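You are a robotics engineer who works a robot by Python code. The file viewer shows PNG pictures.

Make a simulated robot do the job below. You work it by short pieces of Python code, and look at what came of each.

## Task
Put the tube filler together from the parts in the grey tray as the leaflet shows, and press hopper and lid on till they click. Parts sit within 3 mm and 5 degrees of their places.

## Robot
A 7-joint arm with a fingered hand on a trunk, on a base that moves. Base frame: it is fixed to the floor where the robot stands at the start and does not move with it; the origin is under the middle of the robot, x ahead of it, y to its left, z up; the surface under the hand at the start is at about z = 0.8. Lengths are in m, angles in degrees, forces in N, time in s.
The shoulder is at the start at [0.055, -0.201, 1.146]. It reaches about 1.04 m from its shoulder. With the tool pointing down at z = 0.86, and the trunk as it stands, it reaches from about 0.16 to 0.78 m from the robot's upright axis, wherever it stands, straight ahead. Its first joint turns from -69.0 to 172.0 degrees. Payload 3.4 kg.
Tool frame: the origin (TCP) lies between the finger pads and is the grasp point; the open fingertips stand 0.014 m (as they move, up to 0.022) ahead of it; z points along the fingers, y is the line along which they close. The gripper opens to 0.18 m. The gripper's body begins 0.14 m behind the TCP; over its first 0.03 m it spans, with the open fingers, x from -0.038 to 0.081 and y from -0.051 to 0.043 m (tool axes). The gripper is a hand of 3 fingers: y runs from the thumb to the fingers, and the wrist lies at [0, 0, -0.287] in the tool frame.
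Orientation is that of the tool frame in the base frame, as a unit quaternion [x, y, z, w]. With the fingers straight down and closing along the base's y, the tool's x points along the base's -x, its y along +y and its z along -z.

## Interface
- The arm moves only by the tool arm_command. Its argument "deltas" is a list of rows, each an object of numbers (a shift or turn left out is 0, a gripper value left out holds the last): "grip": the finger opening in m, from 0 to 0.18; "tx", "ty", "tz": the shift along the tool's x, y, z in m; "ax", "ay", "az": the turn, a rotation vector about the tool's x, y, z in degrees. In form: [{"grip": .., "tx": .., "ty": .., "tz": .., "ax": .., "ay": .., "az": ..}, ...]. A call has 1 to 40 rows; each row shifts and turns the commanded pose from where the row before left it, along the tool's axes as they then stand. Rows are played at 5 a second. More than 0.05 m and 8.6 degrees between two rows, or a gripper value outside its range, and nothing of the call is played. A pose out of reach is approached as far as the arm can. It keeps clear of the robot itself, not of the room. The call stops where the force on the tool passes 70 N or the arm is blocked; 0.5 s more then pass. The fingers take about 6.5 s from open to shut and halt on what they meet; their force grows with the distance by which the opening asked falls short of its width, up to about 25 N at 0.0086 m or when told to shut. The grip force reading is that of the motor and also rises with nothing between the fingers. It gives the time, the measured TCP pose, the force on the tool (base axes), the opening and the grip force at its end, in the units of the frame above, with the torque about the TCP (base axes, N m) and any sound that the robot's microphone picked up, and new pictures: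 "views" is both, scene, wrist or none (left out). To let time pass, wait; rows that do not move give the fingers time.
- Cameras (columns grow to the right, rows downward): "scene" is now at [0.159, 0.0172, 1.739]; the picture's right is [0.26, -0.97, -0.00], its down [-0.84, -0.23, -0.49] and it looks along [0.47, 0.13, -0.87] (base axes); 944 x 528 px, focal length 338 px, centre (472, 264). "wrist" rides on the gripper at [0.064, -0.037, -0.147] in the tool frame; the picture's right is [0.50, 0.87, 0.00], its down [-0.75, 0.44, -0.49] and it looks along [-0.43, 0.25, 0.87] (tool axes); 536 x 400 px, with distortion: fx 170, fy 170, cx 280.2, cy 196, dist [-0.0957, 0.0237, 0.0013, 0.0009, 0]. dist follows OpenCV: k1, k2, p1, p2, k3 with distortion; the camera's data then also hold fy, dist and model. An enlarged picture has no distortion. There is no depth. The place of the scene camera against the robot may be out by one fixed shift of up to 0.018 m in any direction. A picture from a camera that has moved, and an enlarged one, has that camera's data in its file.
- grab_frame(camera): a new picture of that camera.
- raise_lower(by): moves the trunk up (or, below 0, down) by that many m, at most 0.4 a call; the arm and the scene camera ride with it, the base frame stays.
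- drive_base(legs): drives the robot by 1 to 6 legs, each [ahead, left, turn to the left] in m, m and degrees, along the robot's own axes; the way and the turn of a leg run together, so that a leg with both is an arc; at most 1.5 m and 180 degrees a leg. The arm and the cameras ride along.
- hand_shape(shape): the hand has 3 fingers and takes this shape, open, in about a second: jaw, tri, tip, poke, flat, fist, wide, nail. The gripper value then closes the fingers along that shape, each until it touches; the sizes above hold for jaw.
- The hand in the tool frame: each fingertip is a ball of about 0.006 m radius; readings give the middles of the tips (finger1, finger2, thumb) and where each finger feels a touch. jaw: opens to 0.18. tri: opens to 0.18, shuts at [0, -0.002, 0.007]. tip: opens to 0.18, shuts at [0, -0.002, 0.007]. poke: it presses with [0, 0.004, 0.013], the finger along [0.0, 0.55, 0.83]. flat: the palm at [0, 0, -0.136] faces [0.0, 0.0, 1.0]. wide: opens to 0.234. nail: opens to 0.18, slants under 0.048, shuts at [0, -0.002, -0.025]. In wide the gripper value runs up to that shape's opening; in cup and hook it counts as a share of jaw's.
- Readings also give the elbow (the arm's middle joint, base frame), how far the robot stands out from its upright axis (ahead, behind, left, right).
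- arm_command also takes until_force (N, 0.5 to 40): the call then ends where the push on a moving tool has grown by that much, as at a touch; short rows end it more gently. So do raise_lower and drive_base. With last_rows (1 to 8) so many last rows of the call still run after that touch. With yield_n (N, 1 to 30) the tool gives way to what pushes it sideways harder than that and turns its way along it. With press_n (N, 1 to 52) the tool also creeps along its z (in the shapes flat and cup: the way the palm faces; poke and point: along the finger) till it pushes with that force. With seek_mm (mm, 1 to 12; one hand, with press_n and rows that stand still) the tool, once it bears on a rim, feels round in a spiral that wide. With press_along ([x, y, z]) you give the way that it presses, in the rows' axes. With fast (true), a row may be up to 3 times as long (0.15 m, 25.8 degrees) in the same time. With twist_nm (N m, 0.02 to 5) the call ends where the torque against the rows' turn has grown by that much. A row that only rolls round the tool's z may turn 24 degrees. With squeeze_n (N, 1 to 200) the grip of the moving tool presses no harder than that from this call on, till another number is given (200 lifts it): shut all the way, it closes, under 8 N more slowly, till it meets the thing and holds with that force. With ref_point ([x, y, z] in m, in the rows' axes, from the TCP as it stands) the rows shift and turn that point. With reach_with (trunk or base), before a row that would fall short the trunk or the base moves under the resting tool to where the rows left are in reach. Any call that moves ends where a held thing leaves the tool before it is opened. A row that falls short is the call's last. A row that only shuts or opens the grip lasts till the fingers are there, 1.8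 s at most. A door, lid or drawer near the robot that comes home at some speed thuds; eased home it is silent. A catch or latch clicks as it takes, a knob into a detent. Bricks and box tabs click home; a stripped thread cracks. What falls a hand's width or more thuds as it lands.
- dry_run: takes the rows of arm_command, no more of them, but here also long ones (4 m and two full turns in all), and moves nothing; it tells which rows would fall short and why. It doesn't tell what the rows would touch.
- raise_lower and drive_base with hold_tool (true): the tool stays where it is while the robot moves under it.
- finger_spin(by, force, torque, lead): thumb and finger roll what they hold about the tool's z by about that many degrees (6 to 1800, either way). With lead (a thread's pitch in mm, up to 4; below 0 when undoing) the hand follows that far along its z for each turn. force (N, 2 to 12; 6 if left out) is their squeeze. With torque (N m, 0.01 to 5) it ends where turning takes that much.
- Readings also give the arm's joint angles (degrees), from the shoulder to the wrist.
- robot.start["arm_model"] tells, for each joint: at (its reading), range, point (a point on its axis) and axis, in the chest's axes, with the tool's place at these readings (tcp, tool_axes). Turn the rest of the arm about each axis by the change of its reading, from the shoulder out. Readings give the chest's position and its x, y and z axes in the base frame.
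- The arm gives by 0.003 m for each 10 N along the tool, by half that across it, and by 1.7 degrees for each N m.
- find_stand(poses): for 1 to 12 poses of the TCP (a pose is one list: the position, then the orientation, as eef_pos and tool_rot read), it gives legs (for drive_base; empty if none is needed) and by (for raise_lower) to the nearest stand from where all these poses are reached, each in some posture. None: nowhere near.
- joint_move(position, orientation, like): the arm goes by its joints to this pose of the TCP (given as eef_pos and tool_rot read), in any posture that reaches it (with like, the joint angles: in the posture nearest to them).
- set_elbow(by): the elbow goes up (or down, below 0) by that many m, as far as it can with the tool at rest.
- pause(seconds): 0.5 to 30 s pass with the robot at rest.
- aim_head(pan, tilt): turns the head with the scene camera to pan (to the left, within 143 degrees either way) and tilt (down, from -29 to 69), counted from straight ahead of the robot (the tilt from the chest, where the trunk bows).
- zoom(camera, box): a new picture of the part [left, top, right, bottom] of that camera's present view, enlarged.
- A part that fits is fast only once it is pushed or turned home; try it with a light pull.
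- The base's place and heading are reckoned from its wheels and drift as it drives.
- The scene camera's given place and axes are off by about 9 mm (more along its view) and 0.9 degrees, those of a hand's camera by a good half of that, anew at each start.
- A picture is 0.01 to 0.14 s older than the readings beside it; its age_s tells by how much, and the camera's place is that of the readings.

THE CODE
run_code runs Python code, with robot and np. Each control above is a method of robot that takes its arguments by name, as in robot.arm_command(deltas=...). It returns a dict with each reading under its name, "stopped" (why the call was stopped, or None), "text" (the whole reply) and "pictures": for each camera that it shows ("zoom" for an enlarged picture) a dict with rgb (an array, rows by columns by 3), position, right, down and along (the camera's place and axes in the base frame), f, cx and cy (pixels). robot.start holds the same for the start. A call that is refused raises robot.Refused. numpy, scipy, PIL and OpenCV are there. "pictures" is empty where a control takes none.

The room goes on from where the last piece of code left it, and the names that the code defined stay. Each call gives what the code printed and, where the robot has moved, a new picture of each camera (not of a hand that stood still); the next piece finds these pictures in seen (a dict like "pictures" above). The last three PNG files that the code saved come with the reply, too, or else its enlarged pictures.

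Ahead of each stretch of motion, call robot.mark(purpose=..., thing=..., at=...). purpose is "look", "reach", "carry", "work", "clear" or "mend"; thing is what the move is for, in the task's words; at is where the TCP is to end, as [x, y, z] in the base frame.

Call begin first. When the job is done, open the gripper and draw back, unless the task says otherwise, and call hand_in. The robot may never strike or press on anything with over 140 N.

Request:
begin()

```text
The code runs in /workdir/runs/start0.
time: 0.0
eef_pos: [0.3584, 0.0574, 1.2325]
tool_rot: [0.0, 1.0, 0.001, -0.001]
ft_force: [-0.7, -0.6, 0.1]
wrist_torque: [0.01, -0.01, -0.02]
finger_gap: 0.1797
finger_force: 0.1
shape: jaw
fingertips: [[0.0834, 0.0475, 0.0073], [-0.0836, 0.048, 0.0073], [0.0, -0.0954, 0.0072]]
joint angles: [126.9, 13.3, -57.5, 104.6, 132.5, -115.1, 20.0]
elbow: [0.3741, -0.2607, 1.3479]
trunk travel left (down, up): [-0.254, 0.288]
robot x, y, heading: [0.0003, -0.0009, 0.1]
stands out: [0.462, 0.255, 0.236, 0.338]
chest position: [0.0396, -0.0027, 1.1484]
chest axes: [[0.9926, 0.0003, -0.1218], [0.0, 1.0, 0.0023], [0.1218, -0.0022, 0.9926]]
head pan, tilt: [15.1, 60.6]
at 0 s; pictures: scene, wrist
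```

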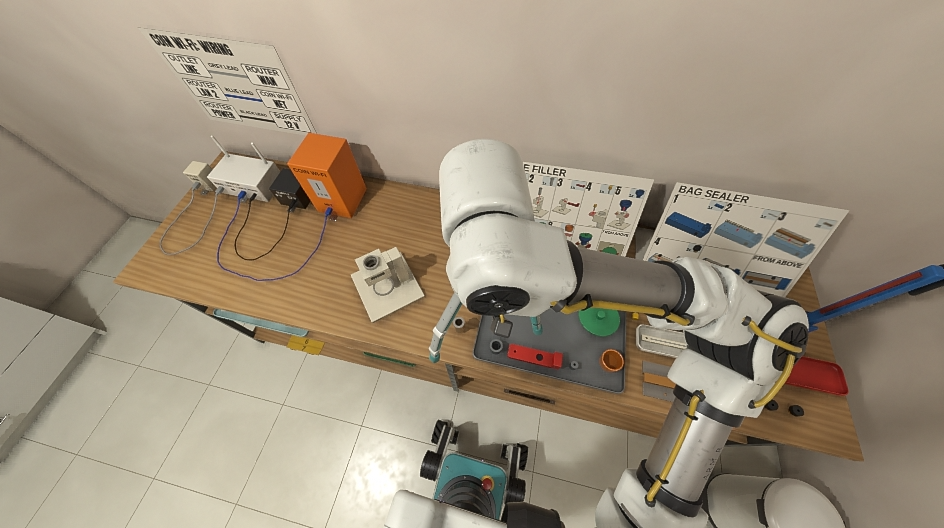

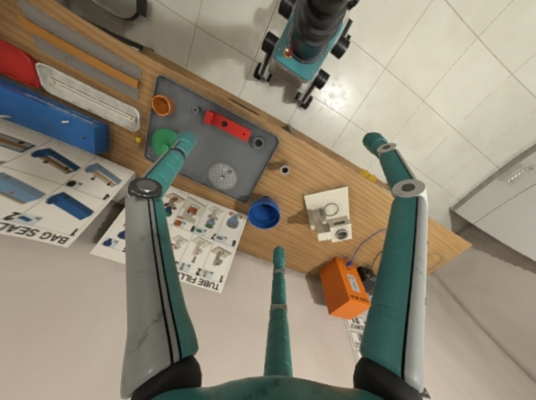

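```python
print(robot.start.keys())
print(robot.start['arm_model'])
from PIL import Image
def save(p,name):
    Image.fromarray(p['rgb']).save(name)
r=robot.zoom(camera='wrist',box=[80,170,260,305])
print(r['text']); print({k:v for k,v in r['pictures']['zoom'].items() if k!='rgb'}, r['pictures']['zoom']['rgb'].shape)
Image.fromarray(r['pictures']['zoom']['rgb']).rotate(180).save('a.png')
r=robot.zoom(camera='scene',box=[510,150,670,270]); save(r['pictures']['zoom'],'b.png')
r=robot.zoom(camera='scene',box=[450,290,650,400]); save(r['pictures']['zoom'],'c.png')
```

```text
dict_keys(['stopped', 'text', 'time', 'eef_pos', 'tool_rot', 'ft_force', 'wrist_torque', 'finger_gap', 'finger_force', 'shape', 'fingertips', 'joint angles', 'elbow', 'trunk travel left (down, up)', 'robot x, y, heading', 'stands out', 'chest position', 'chest axes', 'head pan, tilt', 'pictures', 'arm_model'])
{'at': [126.9, 13.32, -57.49, 104.57, 132.5, -115.05, 19.96], 'range': [[-66.0, 170.0], [-23.0, 147.0], [-147.0, 147.0], [2.0, 144.0], [-164.0, 164.0], [-115.0, 115.0], [-172.0, 172.0]], 'point': [[0.0162, -0.1235, 0.0005], [0.0162, -0.1984, 0.0007], [0.1058, -0.2249, 0.0685], [0.3094, -0.2602, 0.2442], [0.2914, -0.1637, 0.3099], [0.2667, 0.065, 0.409], [0.2735, 0.0648, 0.3544]], 'axis': [[-0.0003, -1.0, 0.0022], [0.603, -0.0019, -0.7978], [0.7763, -0.2293, 0.5873], [-0.6074, -0.5215, 0.5993], [-0.3587, 0.8531, 0.3789], [0.9329, 0.3411, 0.1151], [0.1237, -0.0036, -0.9923]], 'slides': [False, False, False, False, False, False, False], 'tcp': [0.3022, 0.0639, 0.124], 'tool_axes': [[-0.9923, 0.0003, -0.1237], [0.0007, 1.0, -0.0035], [0.1237, -0.0036, -0.9923]]}
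2.65 times; it has an f, cx and cy of its own
{'position': array([0.2941, 0.02  , 1.3788]), 'right': array([-0.4994,  0.8664,  0.003 ]), 'down': array([0.7551, 0.4337, 0.4917]), 'along': array([ 0.4247,  0.2479, -0.8708]), 'f': 450.3, 'cx': 589.0, 'cy': 77.4, 'age_s': 0.024} (396, 536, 3)
at 0 s; pictures: a.png, b.png, c.png
```

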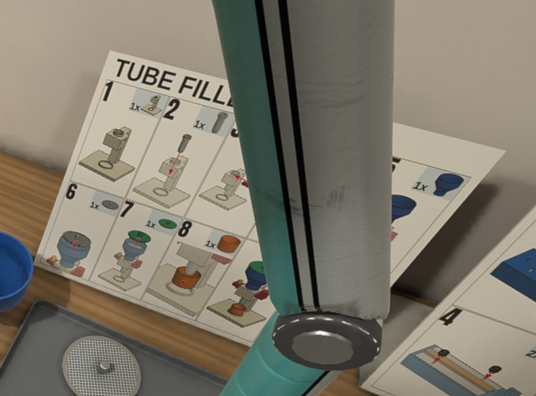

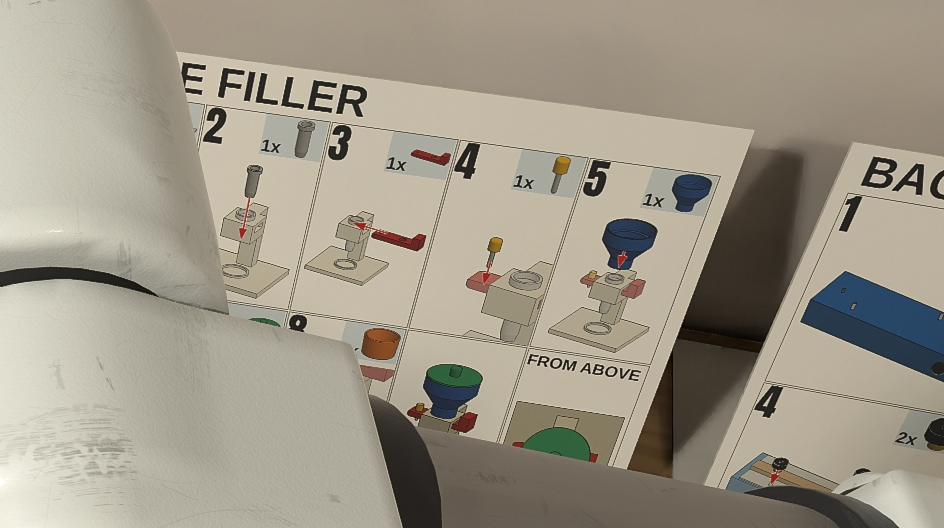

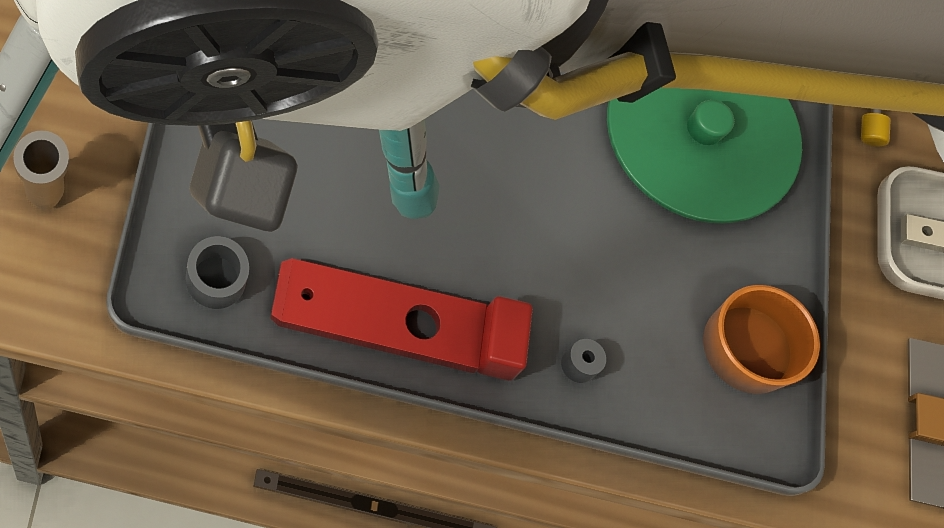

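```python
def Z(cam,box,name,rot=0):
    r=robot.zoom(camera=cam,box=box); p=r['pictures']['zoom']
    im=Image.fromarray(p['rgb'])
    if rot: im=im.rotate(rot,expand=True)
    im.save(name); return p
S0=robot.start['pictures']['scene']; W0=robot.start['pictures']['wrist']
z_stand=Z('scene',[320,240,470,330],'a.png')
z_w1=Z('wrist',[230,140,370,250],'b.png')
z_w2=Z('wrist',[120,80,290,210],'c.png')
```

```text
at 0 s; pictures: a.png, b.png, c.png
```

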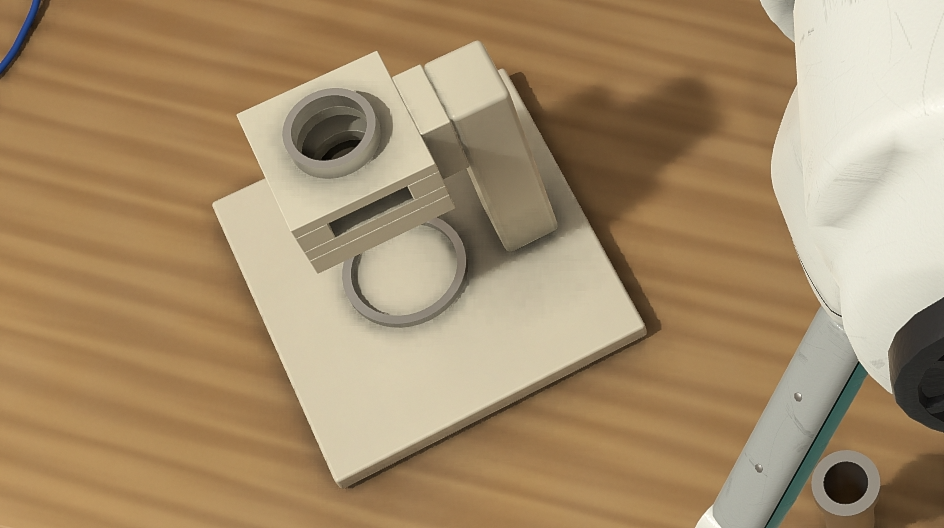

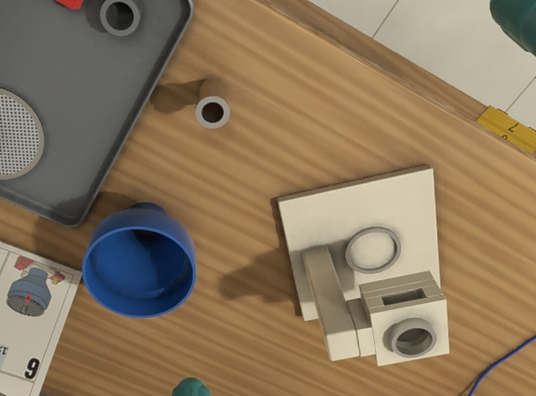

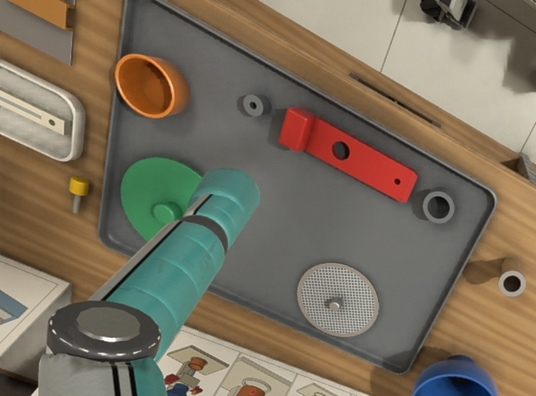

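```python
Z('scene',[535,165,600,210],'a.png')
Z('scene',[580,168,645,215],'b.png')
Z('wrist',[165,190,255,260],'c.png',180)
```

```text
at 0 s; pictures: a.png, b.png, c.png
```

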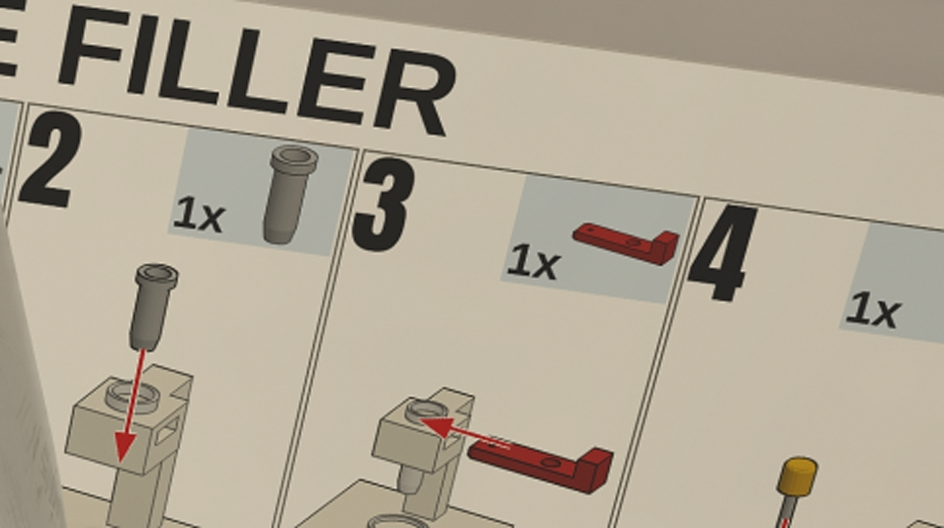

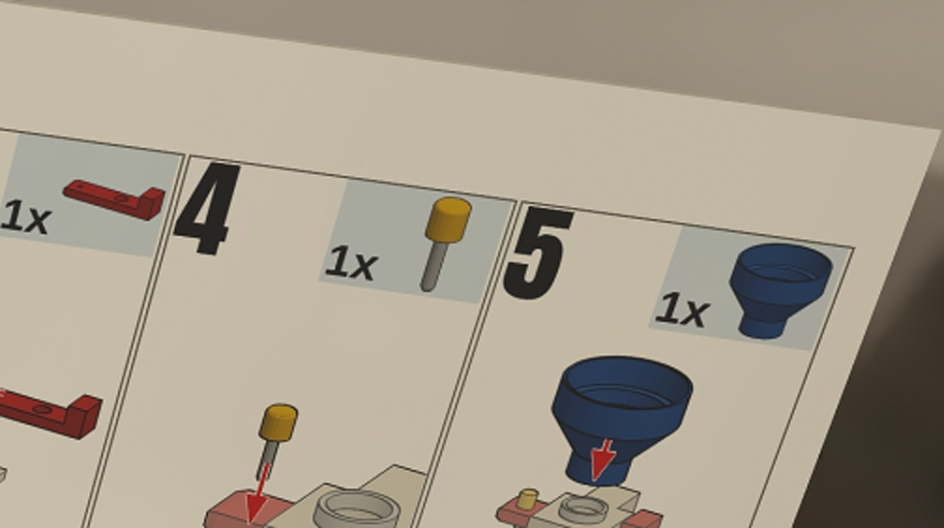

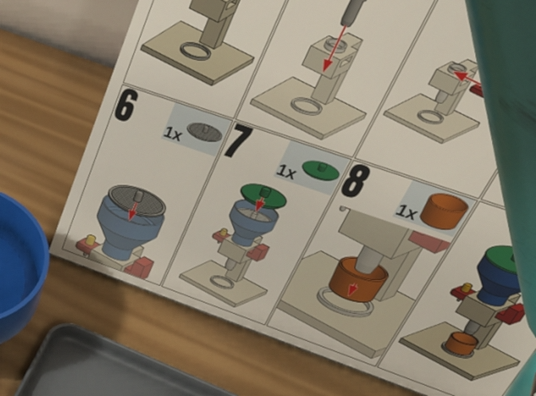

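```python
from scipy.spatial.transform import Rotation as R
import cv2
np.set_printoptions(precision=4,suppress=True,linewidth=160)
print({k:v for k,v in W0.items() if k!='rgb'})
print({k:v for k,v in S0.items() if k!='rgb'})
def ray(p,u,v):
    if 'dist' in p and p['dist'] is not None:
        K=np.array([[p['f'],0,p['cx']],[0,p.get('fy',p['f']),p['cy']],[0,0,1.]])
        x,y=cv2.undistortPointsIter(np.array([[[u,v]]],float),K,np.array(p['dist'],float),None,None,(3,100,1e-9))[0,0]
    else:
        x=(u-p['cx'])/p['f']; y=(v-p['cy'])/p['f']
    d=np.array(p['right'])*x+np.array(p['down'])*y+np.array(p['along'])
    return np.array(p['position'],float),d/np.linalg.norm(d)
def atz(p,u,v,z):
    o,d=ray(p,u,v); return o+d*(z-o[2])/d[2]
def proj(p,X):
    X=np.atleast_2d(X)-np.array(p['position'])
    c=np.stack([X@np.array(p['right']),X@np.array(p['down']),X@np.array(p['along'])],1)
    if 'dist' in p and p['dist'] is not None:
        K=np.array([[p['f'],0,p['cx']],[0,p.get('fy',p['f']),p['cy']],[0,0,1.]])
        return cv2.projectPoints(c,np.zeros(3),np.zeros(3),K,np.array(p['dist'],float))[0][:,0]
    return np.stack([p['cx']+p['f']*c[:,0]/c[:,2],p['cy']+p['f']*c[:,1]/c[:,2]],1)
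def tri(*obs):
    A=np.zeros((3,3));b=np.zeros(3);rs=[]
    for p,u,v in obs:
        o,d=ray(p,u,v); M=np.eye(3)-np.outer(d,d); A+=M;b+=M@o; rs.append((o,d))
    X=np.linalg.solve(A,b)
    return X,[round(float(np.linalg.norm(np.cross(X-o,d))),4) for o,d in rs]
z_tray=Z('scene',[450,290,650,400],'c.png')
print('collar',tri((z_stand,329,127),(z_w1,413,338)))
print('ring',tri((z_stand,404,270),(z_w1,373,250)))
print('nozzle',tri((z_stand,846,482),(z_w1,212,112)))
print('base corner near',tri((z_stand,338,482),(z_w1,433,168)))
print('base corner right',tri((z_stand,646,328),(z_w1,279,201)))
print('cup',tri((z_tray,769,335),(z_w2,144,86)))
print('slide small hole',tri((z_tray,307,294),(z_w2,397,181)))
print('slide big hole',tri((z_tray,422,321),(z_w2,340,150)))
print('holder',tri((z_tray,217,265),(z_w2,438,207)))
print('holder2',tri((z_tray,588,356),(z_w2,253,105)))
print('lid knob',tri((z_tray,711,118),(z_w2,165,213)))
print('pin head',tri((z_tray,876,128),(z_w2,79,186)))
print('sieve',atz(z_w2,338,299,0.81))
print('hopper',atz(z_w1,139,272,0.87))
Z('scene',[560,205,660,275],'a.png')
Z('scene',[600,290,690,345],'b.png')
```

```text
{'position': array([0.2941, 0.02  , 1.3788]), 'right': array([-0.4994,  0.8664,  0.003 ]), 'down': array([0.7551, 0.4337, 0.4917]), 'along': array([ 0.4247,  0.2479, -0.8708]), 'f': 170.0, 'cx': 280.2, 'cy': 196.0, 'fy': 170.0, 'dist': array([-0.0957,  0.0237,  0.0013,  0.0009,  0.    ]), 'model': 'radial', 'age_s': 0.024}
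{'position': array([0.159 , 0.0172, 1.739 ]), 'right': array([ 0.2602, -0.9656, -0.003 ]), 'down': array([-0.8428, -0.2255, -0.4888]), 'along': array([ 0.4713,  0.1297, -0.8724]), 'f': 338.3, 'cx': 472.0, 'cy': 264.0, 'age_s': 0.044}
collar (array([0.5268, 0.4006, 0.9473]), [0.0035, 0.0035])
ring (array([0.5259, 0.401 , 0.7971]), [0.0035, 0.0035])
nozzle (array([0.4678, 0.1424, 0.8137]), [0.0028, 0.0028])
base corner near (array([0.4075, 0.388 , 0.7991]), [0.003, 0.003])
base corner right (array([0.5267, 0.2671, 0.7969]), [0.0028, 0.0028])
cup (array([ 0.4581, -0.2763,  0.8576]), [0.0026, 0.0026])
slide small hole (array([ 0.4308, -0.0333,  0.8001]), [0.0031, 0.0031])
slide big hole (array([ 0.4228, -0.096 ,  0.8368]), [0.0031, 0.0031])
holder (array([0.4522, 0.0219, 0.7308]), [0.0026, 0.0026])
holder2 (array([ 0.4255, -0.1861,  0.843 ]), [0.0027, 0.0027])
lid knob (array([ 0.5728, -0.2338,  0.8621]), [0.0007, 0.0007])
pin head (array([ 0.6083, -0.3398,  0.8279]), [0.0008, 0.0008])
sieve [ 0.604  -0.0418  0.81  ]
hopper [0.6461 0.1556 0.87  ]
at 0 s; pictures: c.png, a.png, b.png
```

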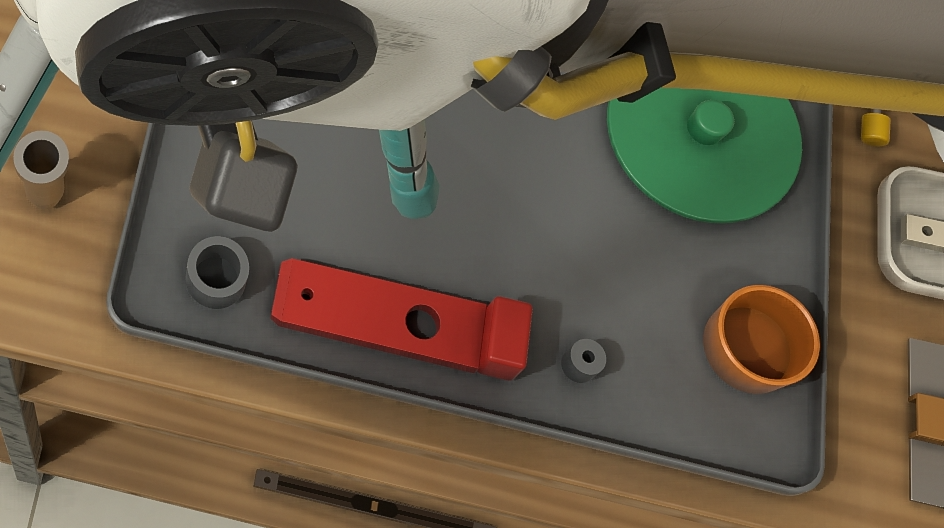

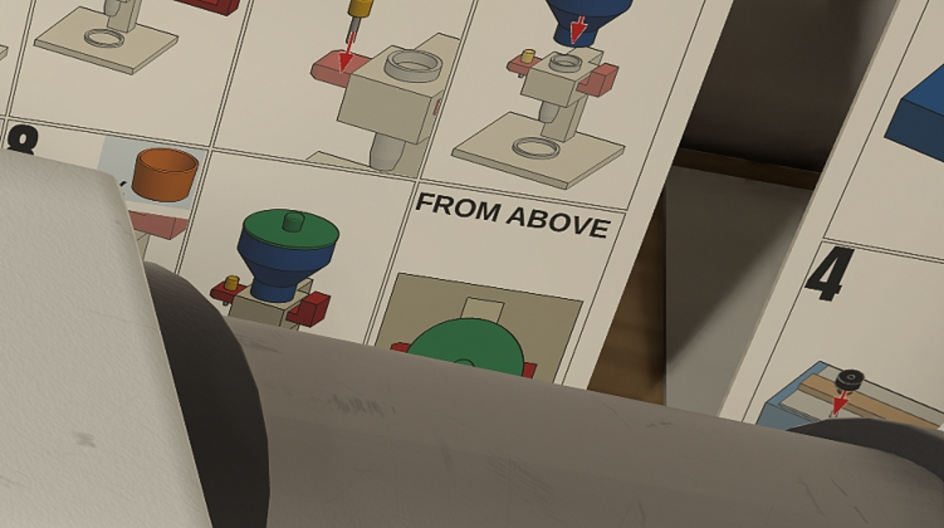

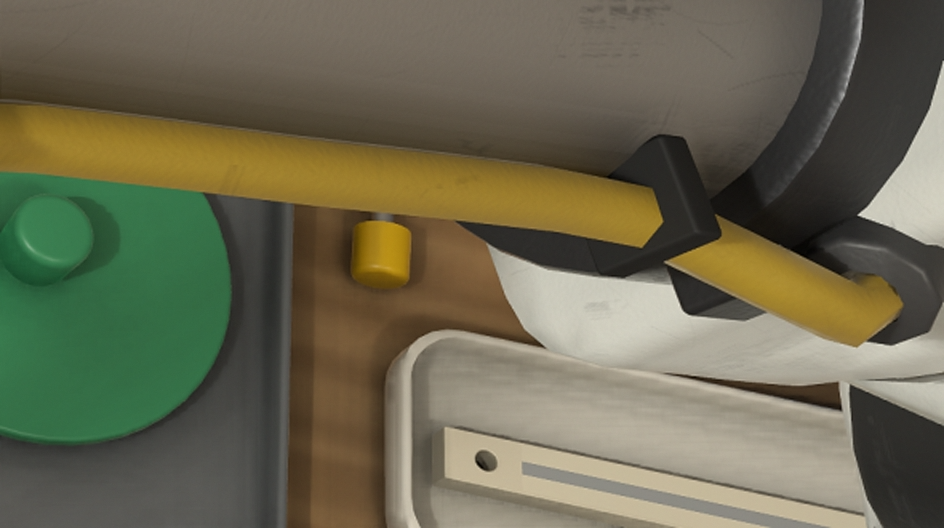

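```python
AM=robot.start['arm_model']
q_at=np.array(AM['at']); PT=np.array(AM['point']); AX=np.array(AM['axis']); AX/=np.linalg.norm(AX,axis=1)[:,None]; RNG=np.array(AM['range'])
def fk_chest(q,full=False):
    Rm=np.eye(3); t=np.zeros(3); pts=[]
    for i in range(7):
        pts.append(Rm@PT[i]+t)
        Ri=R.from_rotvec(AX[i]*np.radians(q[i]-q_at[i])).as_matrix()
        t=t+Rm@(PT[i]-Ri@PT[i]); Rm=Rm@Ri
    p=Rm@np.array(AM['tcp'])+t; Rt=Rm@np.array(AM['tool_axes']).T
    return (p,Rt,np.array(pts)) if full else (p,Rt)
st=robot.start
Cp=np.array(st['chest position']); CR=np.array(st['chest axes']).T
p,Rt,pts=fk_chest(q_at,True); print(Cp+CR@p, CR@Rt); print(Cp+pts@CR.T)
tips=np.array(st['fingertips']); T0=R.from_quat(st['tool_rot']).as_matrix()
uv=proj(W0,np.array(st['eef_pos'])+tips@T0.T); print(uv)
from PIL import ImageDraw
tipz=[]
ims=[]
for i,(u,v) in enumerate(uv):
    p=robot.zoom(camera='wrist',box=[int(u-45),int(v-25),int(u+45),int(v+42)])['pictures']['zoom']; tipz.append(p)
    im=Image.fromarray(p['rgb']); d=ImageDraw.Draw(im)
    X=np.array(st['eef_pos'])+T0@tips[i]
    a,b=proj(p,X)[0]; rr=0.006*p['f']/((X-p['position'])@p['along']); d.ellipse([a-rr,b-rr,a+rr,b+rr],outline='red'); ims.append(np.array(im))
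Image.fromarray(np.hstack([x[:390] for x in ims])).save('a.png')
print(proj(S0,np.array(st['eef_pos'])+tips@T0.T))
p=Z('scene',[400,280,560,370],'b.png')
im=Image.fromarray(p['rgb']); d=ImageDraw.Draw(im)
for t in tips:
    X=np.array(st['eef_pos'])+T0@t
    a,b=proj(p,X)[0]; rr=0.006*p['f']/((X-p['position'])@p['along']); d.ellipse([a-rr,b-rr,a+rr,b+rr],outline='red')
im.save('b.png'); z_tips_scene=p
```

```text
[0.3547 0.061  1.2348] [[-1.      0.0003  0.0019]
 [ 0.0003  1.     -0.0014]
 [-0.0019 -0.0013 -1.    ]]
[[ 0.0557 -0.1262  1.1466]
 [ 0.0558 -0.2011  1.1467]
 [ 0.153  -0.2277  1.203 ]
 [ 0.3765 -0.2633  1.3525]
 [ 0.3666 -0.167   1.4201]
 [ 0.3541  0.0615  1.522 ]
 [ 0.3542  0.0614  1.467 ]]
[[372.5494 136.925 ]
 [279.9763 252.5738]
 [188.1715 138.0666]]
[[437.1356 351.8473]
 [466.293  259.8863]
 [539.4593 324.4316]]
at 0 s; pictures: a.png, b.png
```

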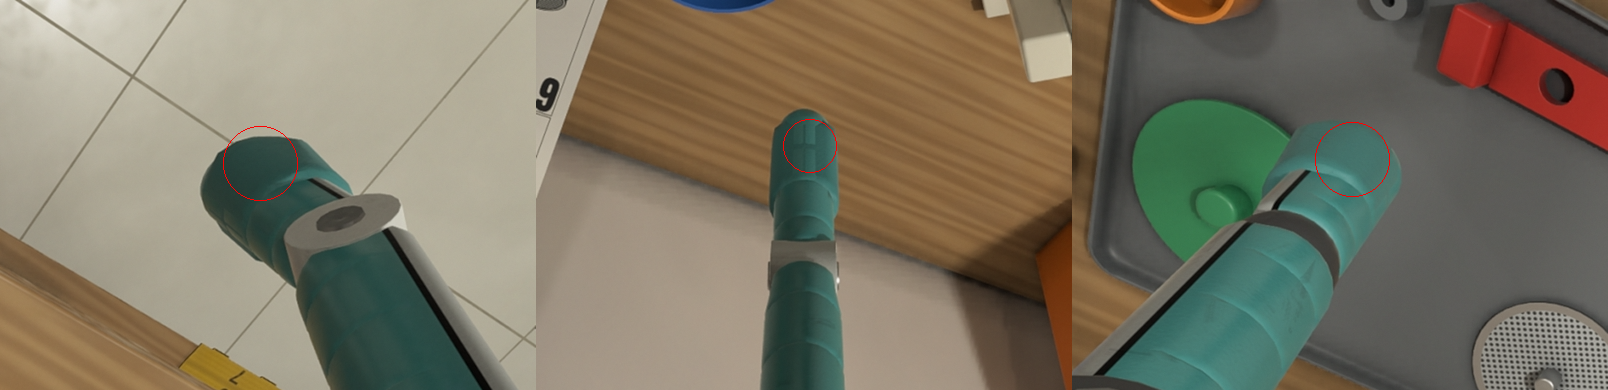

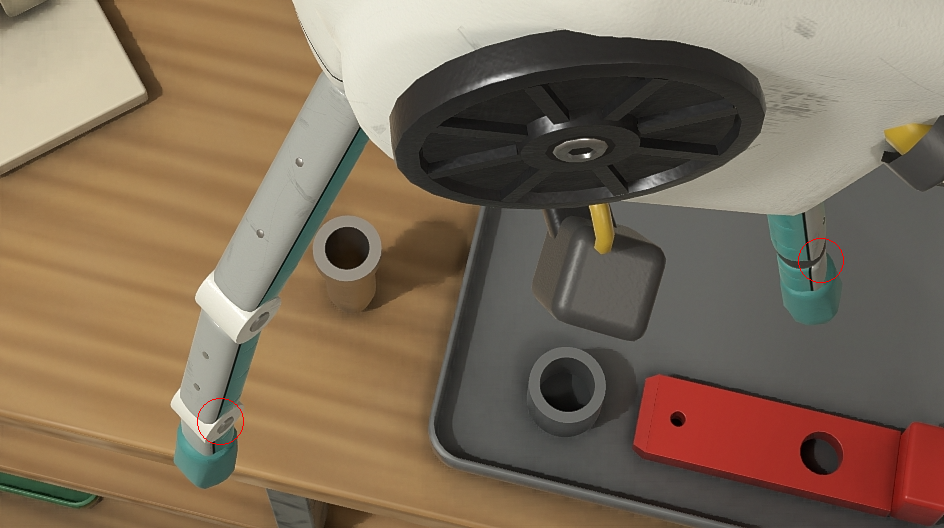

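```python
import time
from scipy.optimize import least_squares
def zoom_at(cam,X,k,ref,name=None):
    H,Wd=ref['rgb'].shape[:2]
    u,v=proj(ref,X)[0]; w=Wd/k; h=H/k
    l=int(np.clip(round(u-w/2),0,Wd-np.ceil(w))); t=int(np.clip(round(v-h/2),0,H-np.ceil(h)))
    p=robot.zoom(camera=cam,box=[l,t,l+int(np.ceil(w)),t+int(np.ceil(h))])['pictures']['zoom']
    if name: Image.fromarray(p['rgb']).save(name)
    return p
t0=time.time()
PL=dict(stand=[0.527,0.40,0.87],nozzle=[0.465,0.14,0.83],slide=[0.43,-0.09,0.81],cup=[0.475,-0.29,0.82],pin=[0.62,-0.35,0.8],lid=[0.6,-0.25,0.81],sieve=[0.604,-0.042,0.81],hopper=[0.646,0.156,0.85])
V0={}
for n,X in PL.items():
    V0['s',n]=zoom_at('scene',np.array(X),6,S0); V0['w',n]=zoom_at('wrist',np.array(X),6,W0)
print('t',time.time()-t0)
def Rdown(yaw,tilt=0,az=0):
    # yaw about base z from the start attitude; then the fingers lean toward azimuth az by tilt
    R0=R.from_euler('z',yaw,degrees=True).as_matrix()@np.diag([-1.,1,-1])
    a=np.array([np.sin(np.radians(az)),-np.cos(np.radians(az)),0])
    return R.from_rotvec(a*np.radians(tilt)).as_matrix()@R0
print(Rdown(0,30,0)[:,2])
def ik(p,Rt,q0,Cp,CR,w=0.002):
    def f(q):
        a,b=fk_chest(q)
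        return np.r_[(Cp+CR@a-p)*100,R.from_matrix(CR@b@Rt.T).as_rotvec()*30,(q-q0)*w]
    s=least_squares(f,np.clip(q0,RNG[:,0]+1,RNG[:,1]-1),bounds=(RNG[:,0],RNG[:,1]))
    return s.x,np.linalg.norm(s.fun[:6])
keys=[('noz',[0.47,0.14,0.85],Rdown(90)),('noz in',[0.535,0.40,0.96],Rdown(105)),('slide',[0.44,-0.11,0.81],Rdown(90)),('slide in',[0.44,0.31,0.93],Rdown(45)),
('pin',[0.63,-0.35,0.79],Rdown(30)),('hopper',[0.65,0.156,0.87],Rdown(90)),('lid',[0.61,-0.25,0.82],Rdown(90)),('lid in',[0.535,0.40,1.09],Rdown(105)),('cup',[0.48,-0.3,0.82],Rdown(-15,33,315)),('cup in',[0.535,0.4,0.83],Rdown(-15,33,315))]
for by in (0.18,0.24,0.30):
    print(by); q=q_at.copy()
    for n,p,Rt in keys:
        q,e=ik(np.array(p),Rt,q_at*0.5+0.5*np.array([80,40,-50,80,100,-80,0]),Cp+[0,by,0],CR); print('  ',n,q.round(0),round(e,2))
print(robot.find_stand(poses=[list(p)+list(R.from_matrix(Rt).as_quat()) for n,p,Rt in keys])['text'])
```

```text
t 6.149301052093506
[ 0.5    0.    -0.866]
0.18
   noz [ 88.  35. -82. 128.  86. -96. -88.] 0.0
   noz in [ 101.   -6.  -80.   83.   93. -100. -106.] 0.0
   slide [  78.   73.  -79.  137.   81.  -89. -117.] 0.0
   slide in [  97.    9.  -79.  115.   95. -100.  -29.] 0.0
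   pin [  83.   61.  -79.   77.   84.  -87. -105.] 0.0
   hopper [  94.   22.  -84.   90.   87.  -95. -112.] 0.0
   lid [  84.   63.  -79.   95.   84.  -90. -149.] 0.0
   lid in [ 111.  -10.  -70.   72.   98. -111. -109.] 0.0
   cup [ 70.  90. -88. 139.  38. -80. -16.] 0.0
   cup in [  98.  -22. -106.   81.   76. -102.   27.] 0.0
0.24
   noz [ 86.  44. -80. 131.  86. -97. -94.] 0.0
   noz in [ 100.    3.  -78.   93.   94. -102. -104.] 0.0
   slide [  78.   80.  -79.  134.   83.  -87. -127.] 0.0
   slide in [  95.   18.  -77.  122.   95. -102.  -31.] 0.0
   pin [  84.   60.  -79.   65.   84.  -86. -115.] 0.0
   hopper [  93.   29.  -83.   94.   87.  -95. -116.] 0.0
   lid [  84.   65.  -78.   88.   85.  -90. -157.] 0.0
   lid in [ 108.   -1.  -68.   83.   99. -113. -106.] 0.0
   cup [ 71.  96. -88. 133.  40. -71. -23.] 0.0
   cup in [  98.  -12. -105.   94.   74. -104.   31.] 0.0
0.3
   noz [  84.   53.  -78.  133.   86.  -97. -101.] 0.0
   noz in [  98.   11.  -76.  101.   94. -104. -105.] 0.0
   slide [  78.   86.  -79.  129.   84.  -85. -136.] 0.0
   slide in [  93.   27.  -74.  128.   96. -103.  -33.] 0.0
   pin [  86.   56.  -81.   48.   85.  -86. -128.] 0.0
   hopper [  92.   36.  -81.   96.   86.  -96. -120.] 0.0
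   lid [  84.   65.  -78.   80.   85.  -90. -166.] 0.0
   lid in [ 106.    7.  -65.   92.  101. -115. -106.] 0.0
   cup [ 72.  99. -89. 127.  43. -64. -30.] 0.0
   cup in [  97.   -3. -104.  104.   71. -106.   32.] 0.0
legs: [[0.075, 0.15, 0.0], [0.0, 0.0, 15.0]]
by: 0.0
at 0 s; pictures: scene, wrist, 031_zoom.png, 032_zoom.png, 033_zoom.png
```

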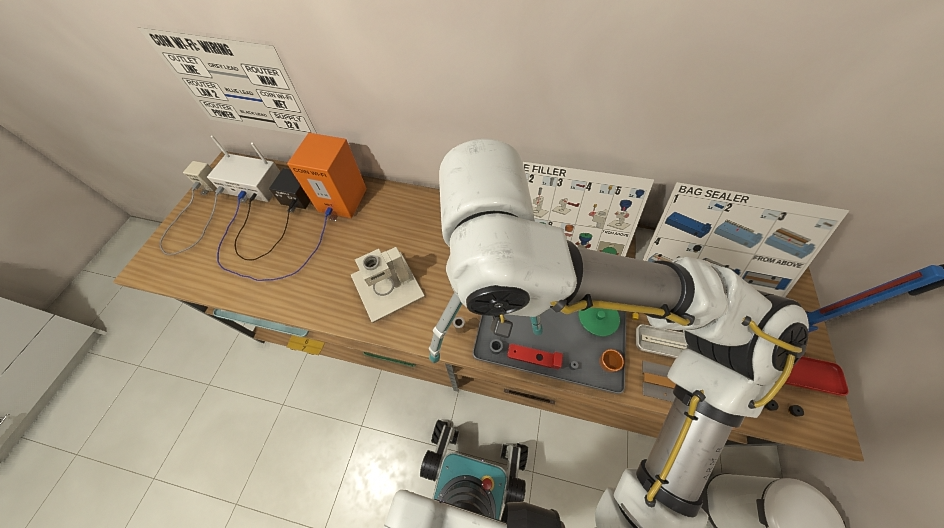

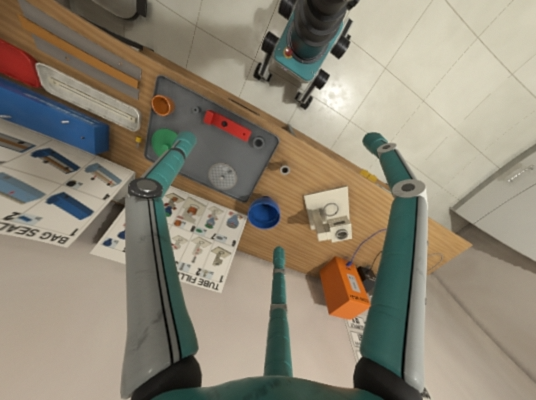

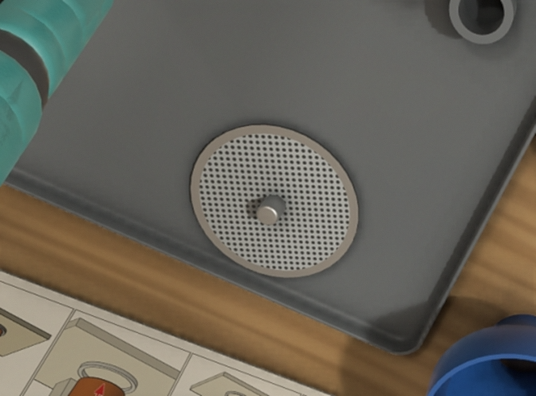

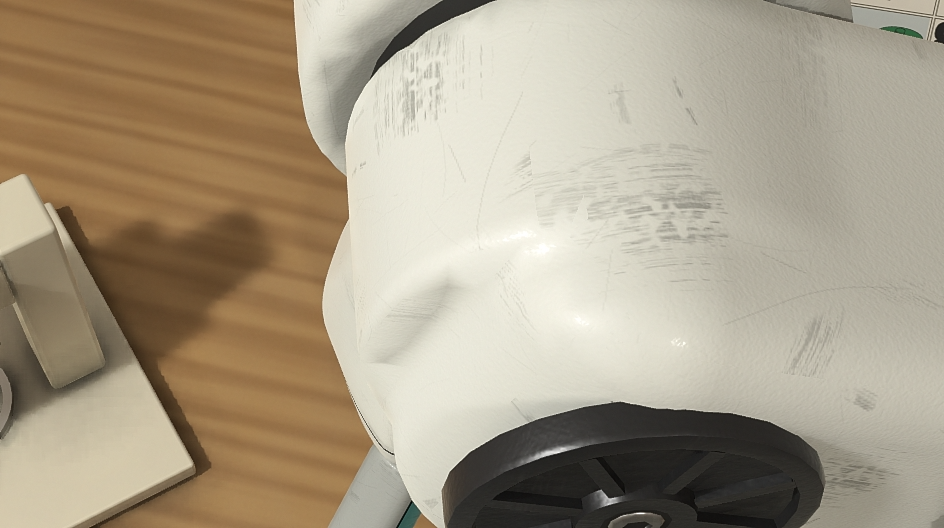

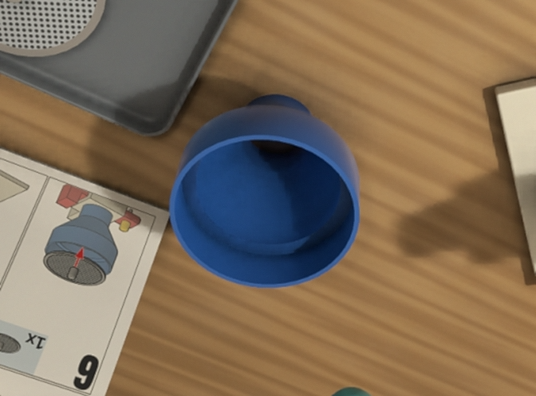

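```python
LAST={'r':robot.start}
def pose(r=None):
    r=r or LAST['r']; return np.array(r['eef_pos'],float),R.from_quat(r['tool_rot']).as_matrix()
def mosaic(cam,k=3,region=None):
    Wd,H=(536,400) if cam=='wrist' else (944,528)
    w=int(Wd/k);h=int(H/k); l0,t0,r0,b0=region or (0,0,Wd,H)
    out=[]
    for t in np.linspace(t0,b0-h,int(np.ceil((b0-t0)/h-0.05))).round().astype(int):
        for l in np.linspace(l0,r0-w,int(np.ceil((r0-l0)/w-0.05))).round().astype(int):
            out.append(robot.zoom(camera=cam,box=[int(l),int(t),int(l+w),int(t+h)])['pictures']['zoom'])
    return out
STN={}
STN['w0']=dict(cam='wrist',tiles=mosaic('wrist',4,(0,40,402,340)),pose=pose())
STN['s0']=dict(cam='scene',tiles=mosaic('scene',4,(150,130,858,394)),pose=pose())
robot.mark(purpose='reach',thing='nozzle',at=[0.47,0.14,0.85])
r=robot.drive_base(legs=[[0,0.21,0]]); LAST['r']=r; print(r['text'])
```

```text
time: 1.8
eef_pos: [0.3579, 0.2673, 1.2329]
tool_rot: [0.0, 1.0, 0.003, -0.001]
ft_force: [-0.4, -0.5, -0.4]
wrist_torque: [0.02, 0.02, -0.05]
finger_gap: 0.1797
finger_force: 0.0
shape: jaw
fingertips: [[0.0834, 0.0475, 0.0073], [-0.0836, 0.048, 0.0073], [0.0, -0.0954, 0.0072]]
joint angles: [126.7, 14.0, -57.2, 105.0, 132.7, -115.0, 19.9]
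elbow: [0.3771, -0.0552, 1.3517]
trunk travel left (down, up): [-0.254, 0.288]
robot x, y, heading: [0.0009, 0.2173, -0.3]
stands out: [0.462, 0.262, 0.26, 0.344]
chest position: [0.0386, 0.2095, 1.1474]
chest axes: [[0.9926, 0.0012, -0.1218], [-0.0008, 1.0, 0.0029], [0.1218, -0.0028, 0.9926]]
head pan, tilt: [15.1, 60.6]
at 2 s; pictures: scene, wrist, 048_zoom.png, 049_zoom.png, 050_zoom.png
```

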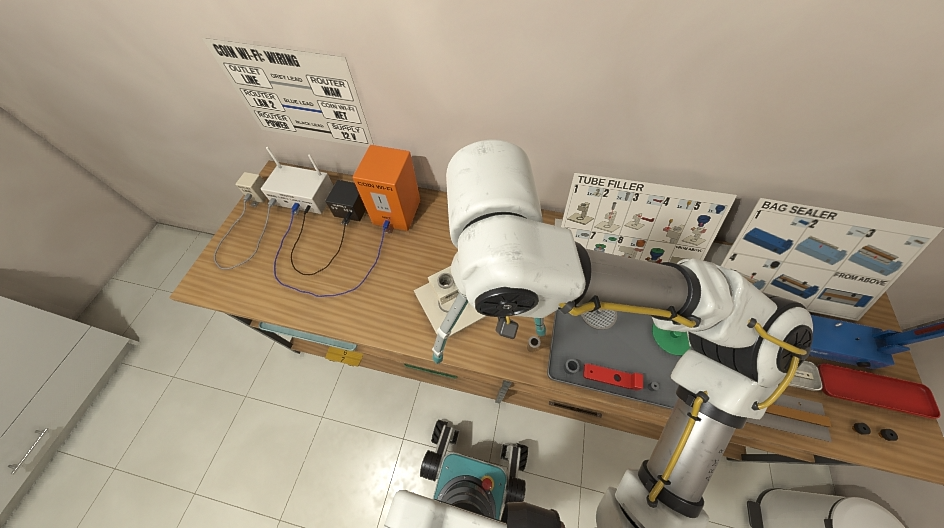

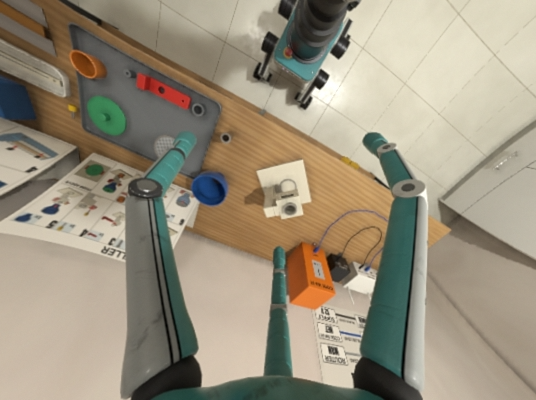

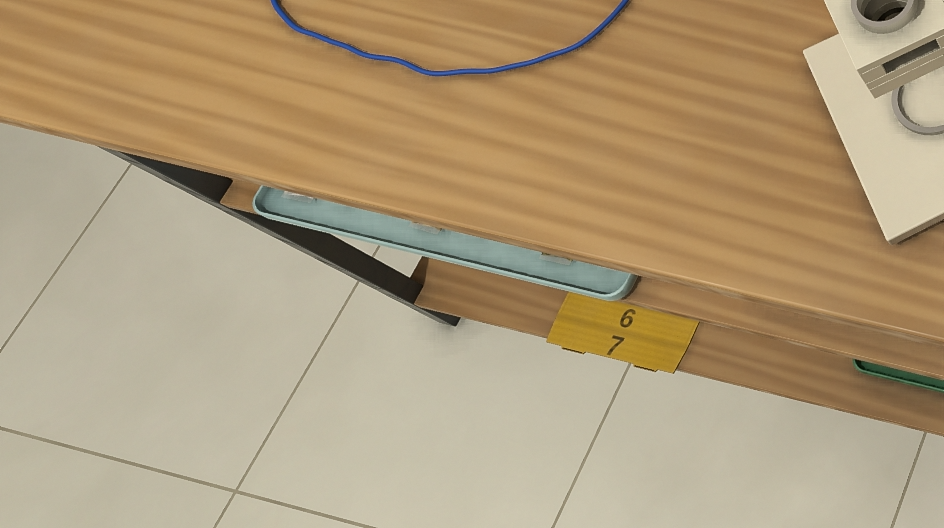

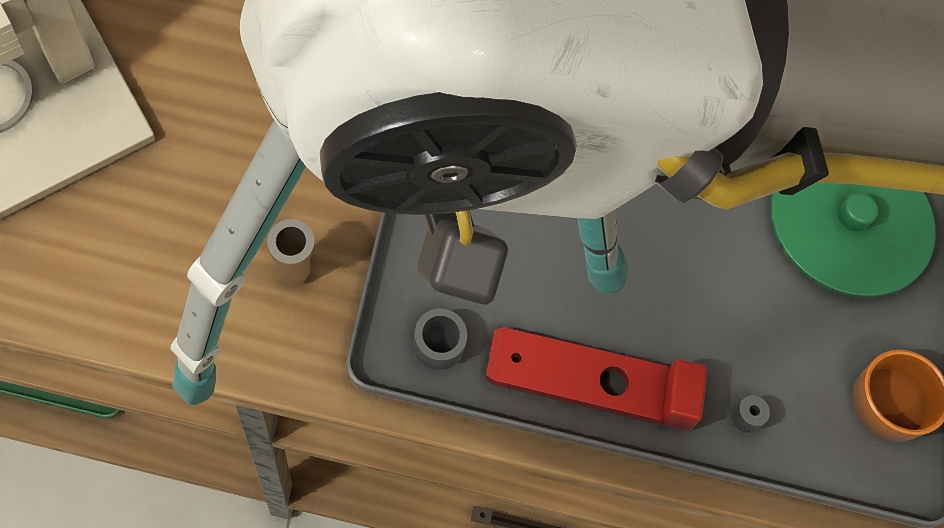

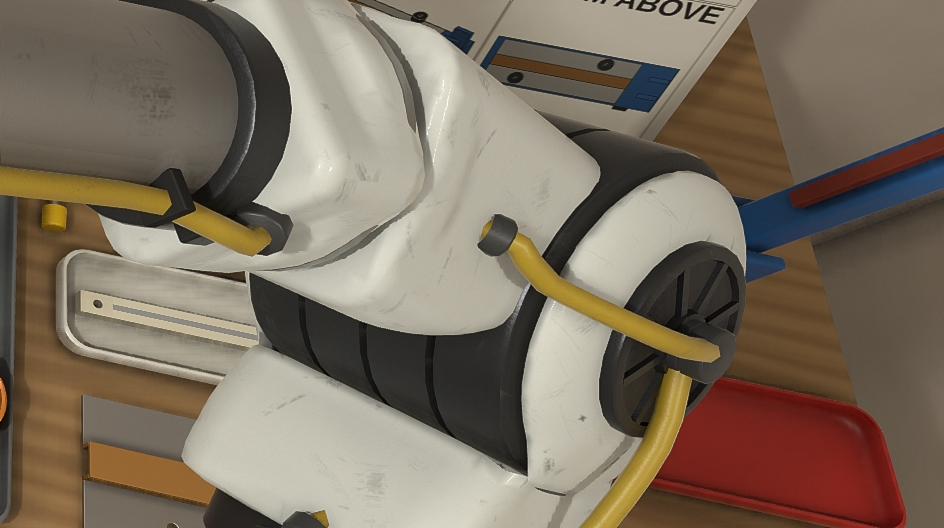

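```python
S1=seen['scene'];W1=seen['wrist']
STN['w1']=dict(cam='wrist',tiles=mosaic('wrist',4,(0,40,402,340)),pose=pose())
STN['s1']=dict(cam='scene',tiles=mosaic('scene',4,(230,140,938,404)),pose=pose())
V1={}
for n,X in PL.items():
    V1['s',n]=zoom_at('scene',np.array(X),6,S1); V1['w',n]=zoom_at('wrist',np.array(X),6,W1)
Z('scene',[560,168,740,270],'a.png')
Z('wrist',[40,145,130,212],'b.png',180)
def grid(ps,name,cols=2):
    ims=[p['rgb'] if isinstance(p,dict) else np.array(p) for p in ps]
    H=max(i.shape[0] for i in ims);Wd=max(i.shape[1] for i in ims)
    rows=(len(ims)+cols-1)//cols
    G=np.zeros((rows*H,cols*Wd,3),np.uint8)
    for k,i in enumerate(ims): G[k//cols*H:k//cols*H+i.shape[0],k%cols*Wd:k%cols*Wd+i.shape[1]]=i
    Image.fromarray(G).save(name); print(name,'cell',Wd,H)
grid([V0['w','stand'],V1['w','stand'],V0['w','nozzle'],V1['w','nozzle']],'c.png')
```

```text
c.png cell 536 396
at 2 s; pictures: a.png, b.png, c.png
```

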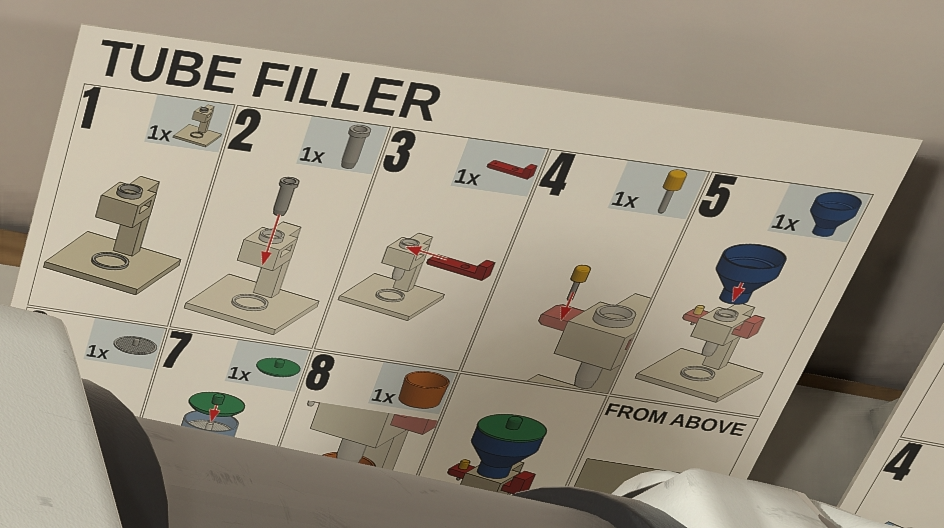

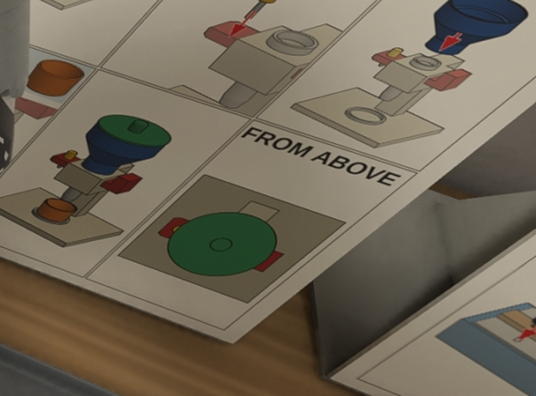

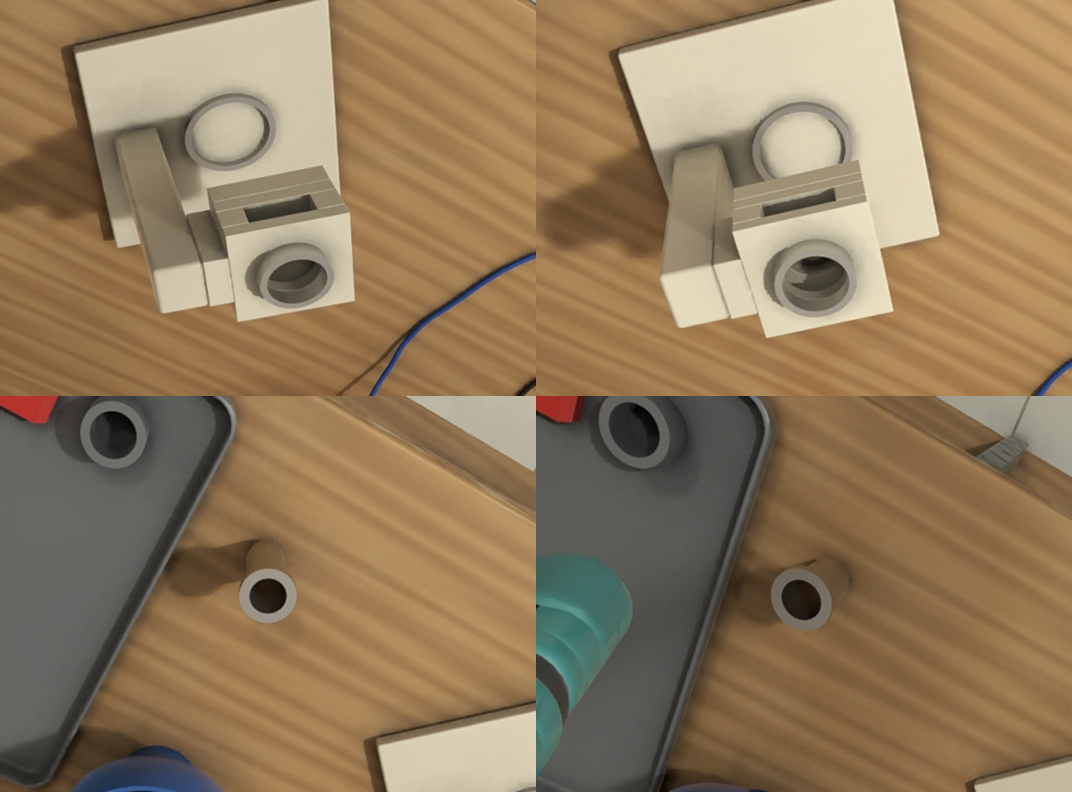

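```python
a,b=V0['w','stand'],V1['w','stand']
print('collar',tri((a,297,279),(b,815-536,282)))
print('ring',tri((a,230,132),(b,802-536,147)))
for n,u,v in [('h0',(223,235),(738,230)),('h1',(349,211),(866,204)),('h2',(355,300),(893,311)),('h3',(239,321),(767,337)),('plate',(75,53),(619,54))]:
    print(n,tri((a,*u),(b,v[0]-536,v[1])))
a,b=V0['w','nozzle'],V1['w','nozzle']
X,e=tri((a,268,595.5-396),(b,801.5-536,598-396));print('noz',X,e)
print('dia',np.linalg.norm(atz(a,239,595.5-396,X[2])-atz(a,297,595.5-396,X[2])))
print('noz bottom',tri((a,265,558-396),(b,829-536,580-396)))
grid([V0['w','cup'],V1['w','cup'],V0['w','pin'],V1['w','pin']],'a.png')
grid([V0['w','slide'],V1['w','slide'],V0['w','hopper'],V1['w','hopper']],'b.png')
grid([V0['s','stand'],V1['s','stand'],V0['s','nozzle'],V1['s','nozzle']],'c.png')
```

```text
collar (array([0.5352, 0.4083, 0.942 ]), [0.0002, 0.0002])
ring (array([0.5316, 0.4057, 0.7907]), [0.0005, 0.0005])
h0 (array([0.5393, 0.3626, 0.9226]), [0.0012, 0.0012])
h1 (array([0.4856, 0.4099, 0.9311]), [0.0008, 0.0008])
h2 (array([0.5362, 0.4603, 0.9315]), [0.0001, 0.0001])
h3 (array([0.5862, 0.4087, 0.9316]), [0.0, 0.0])
plate (array([0.5357, 0.2724, 0.7844]), [0.0003, 0.0003])
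noz [0.4602 0.1367 0.8461] [0.0004, 0.0004]
dia 0.03321845535221312
noz bottom (array([0.4605, 0.1363, 0.7825]), [0.0004, 0.0004])
a.png cell 536 396
b.png cell 536 396
c.png cell 944 528
at 2 s; pictures: a.png, b.png, c.png
```

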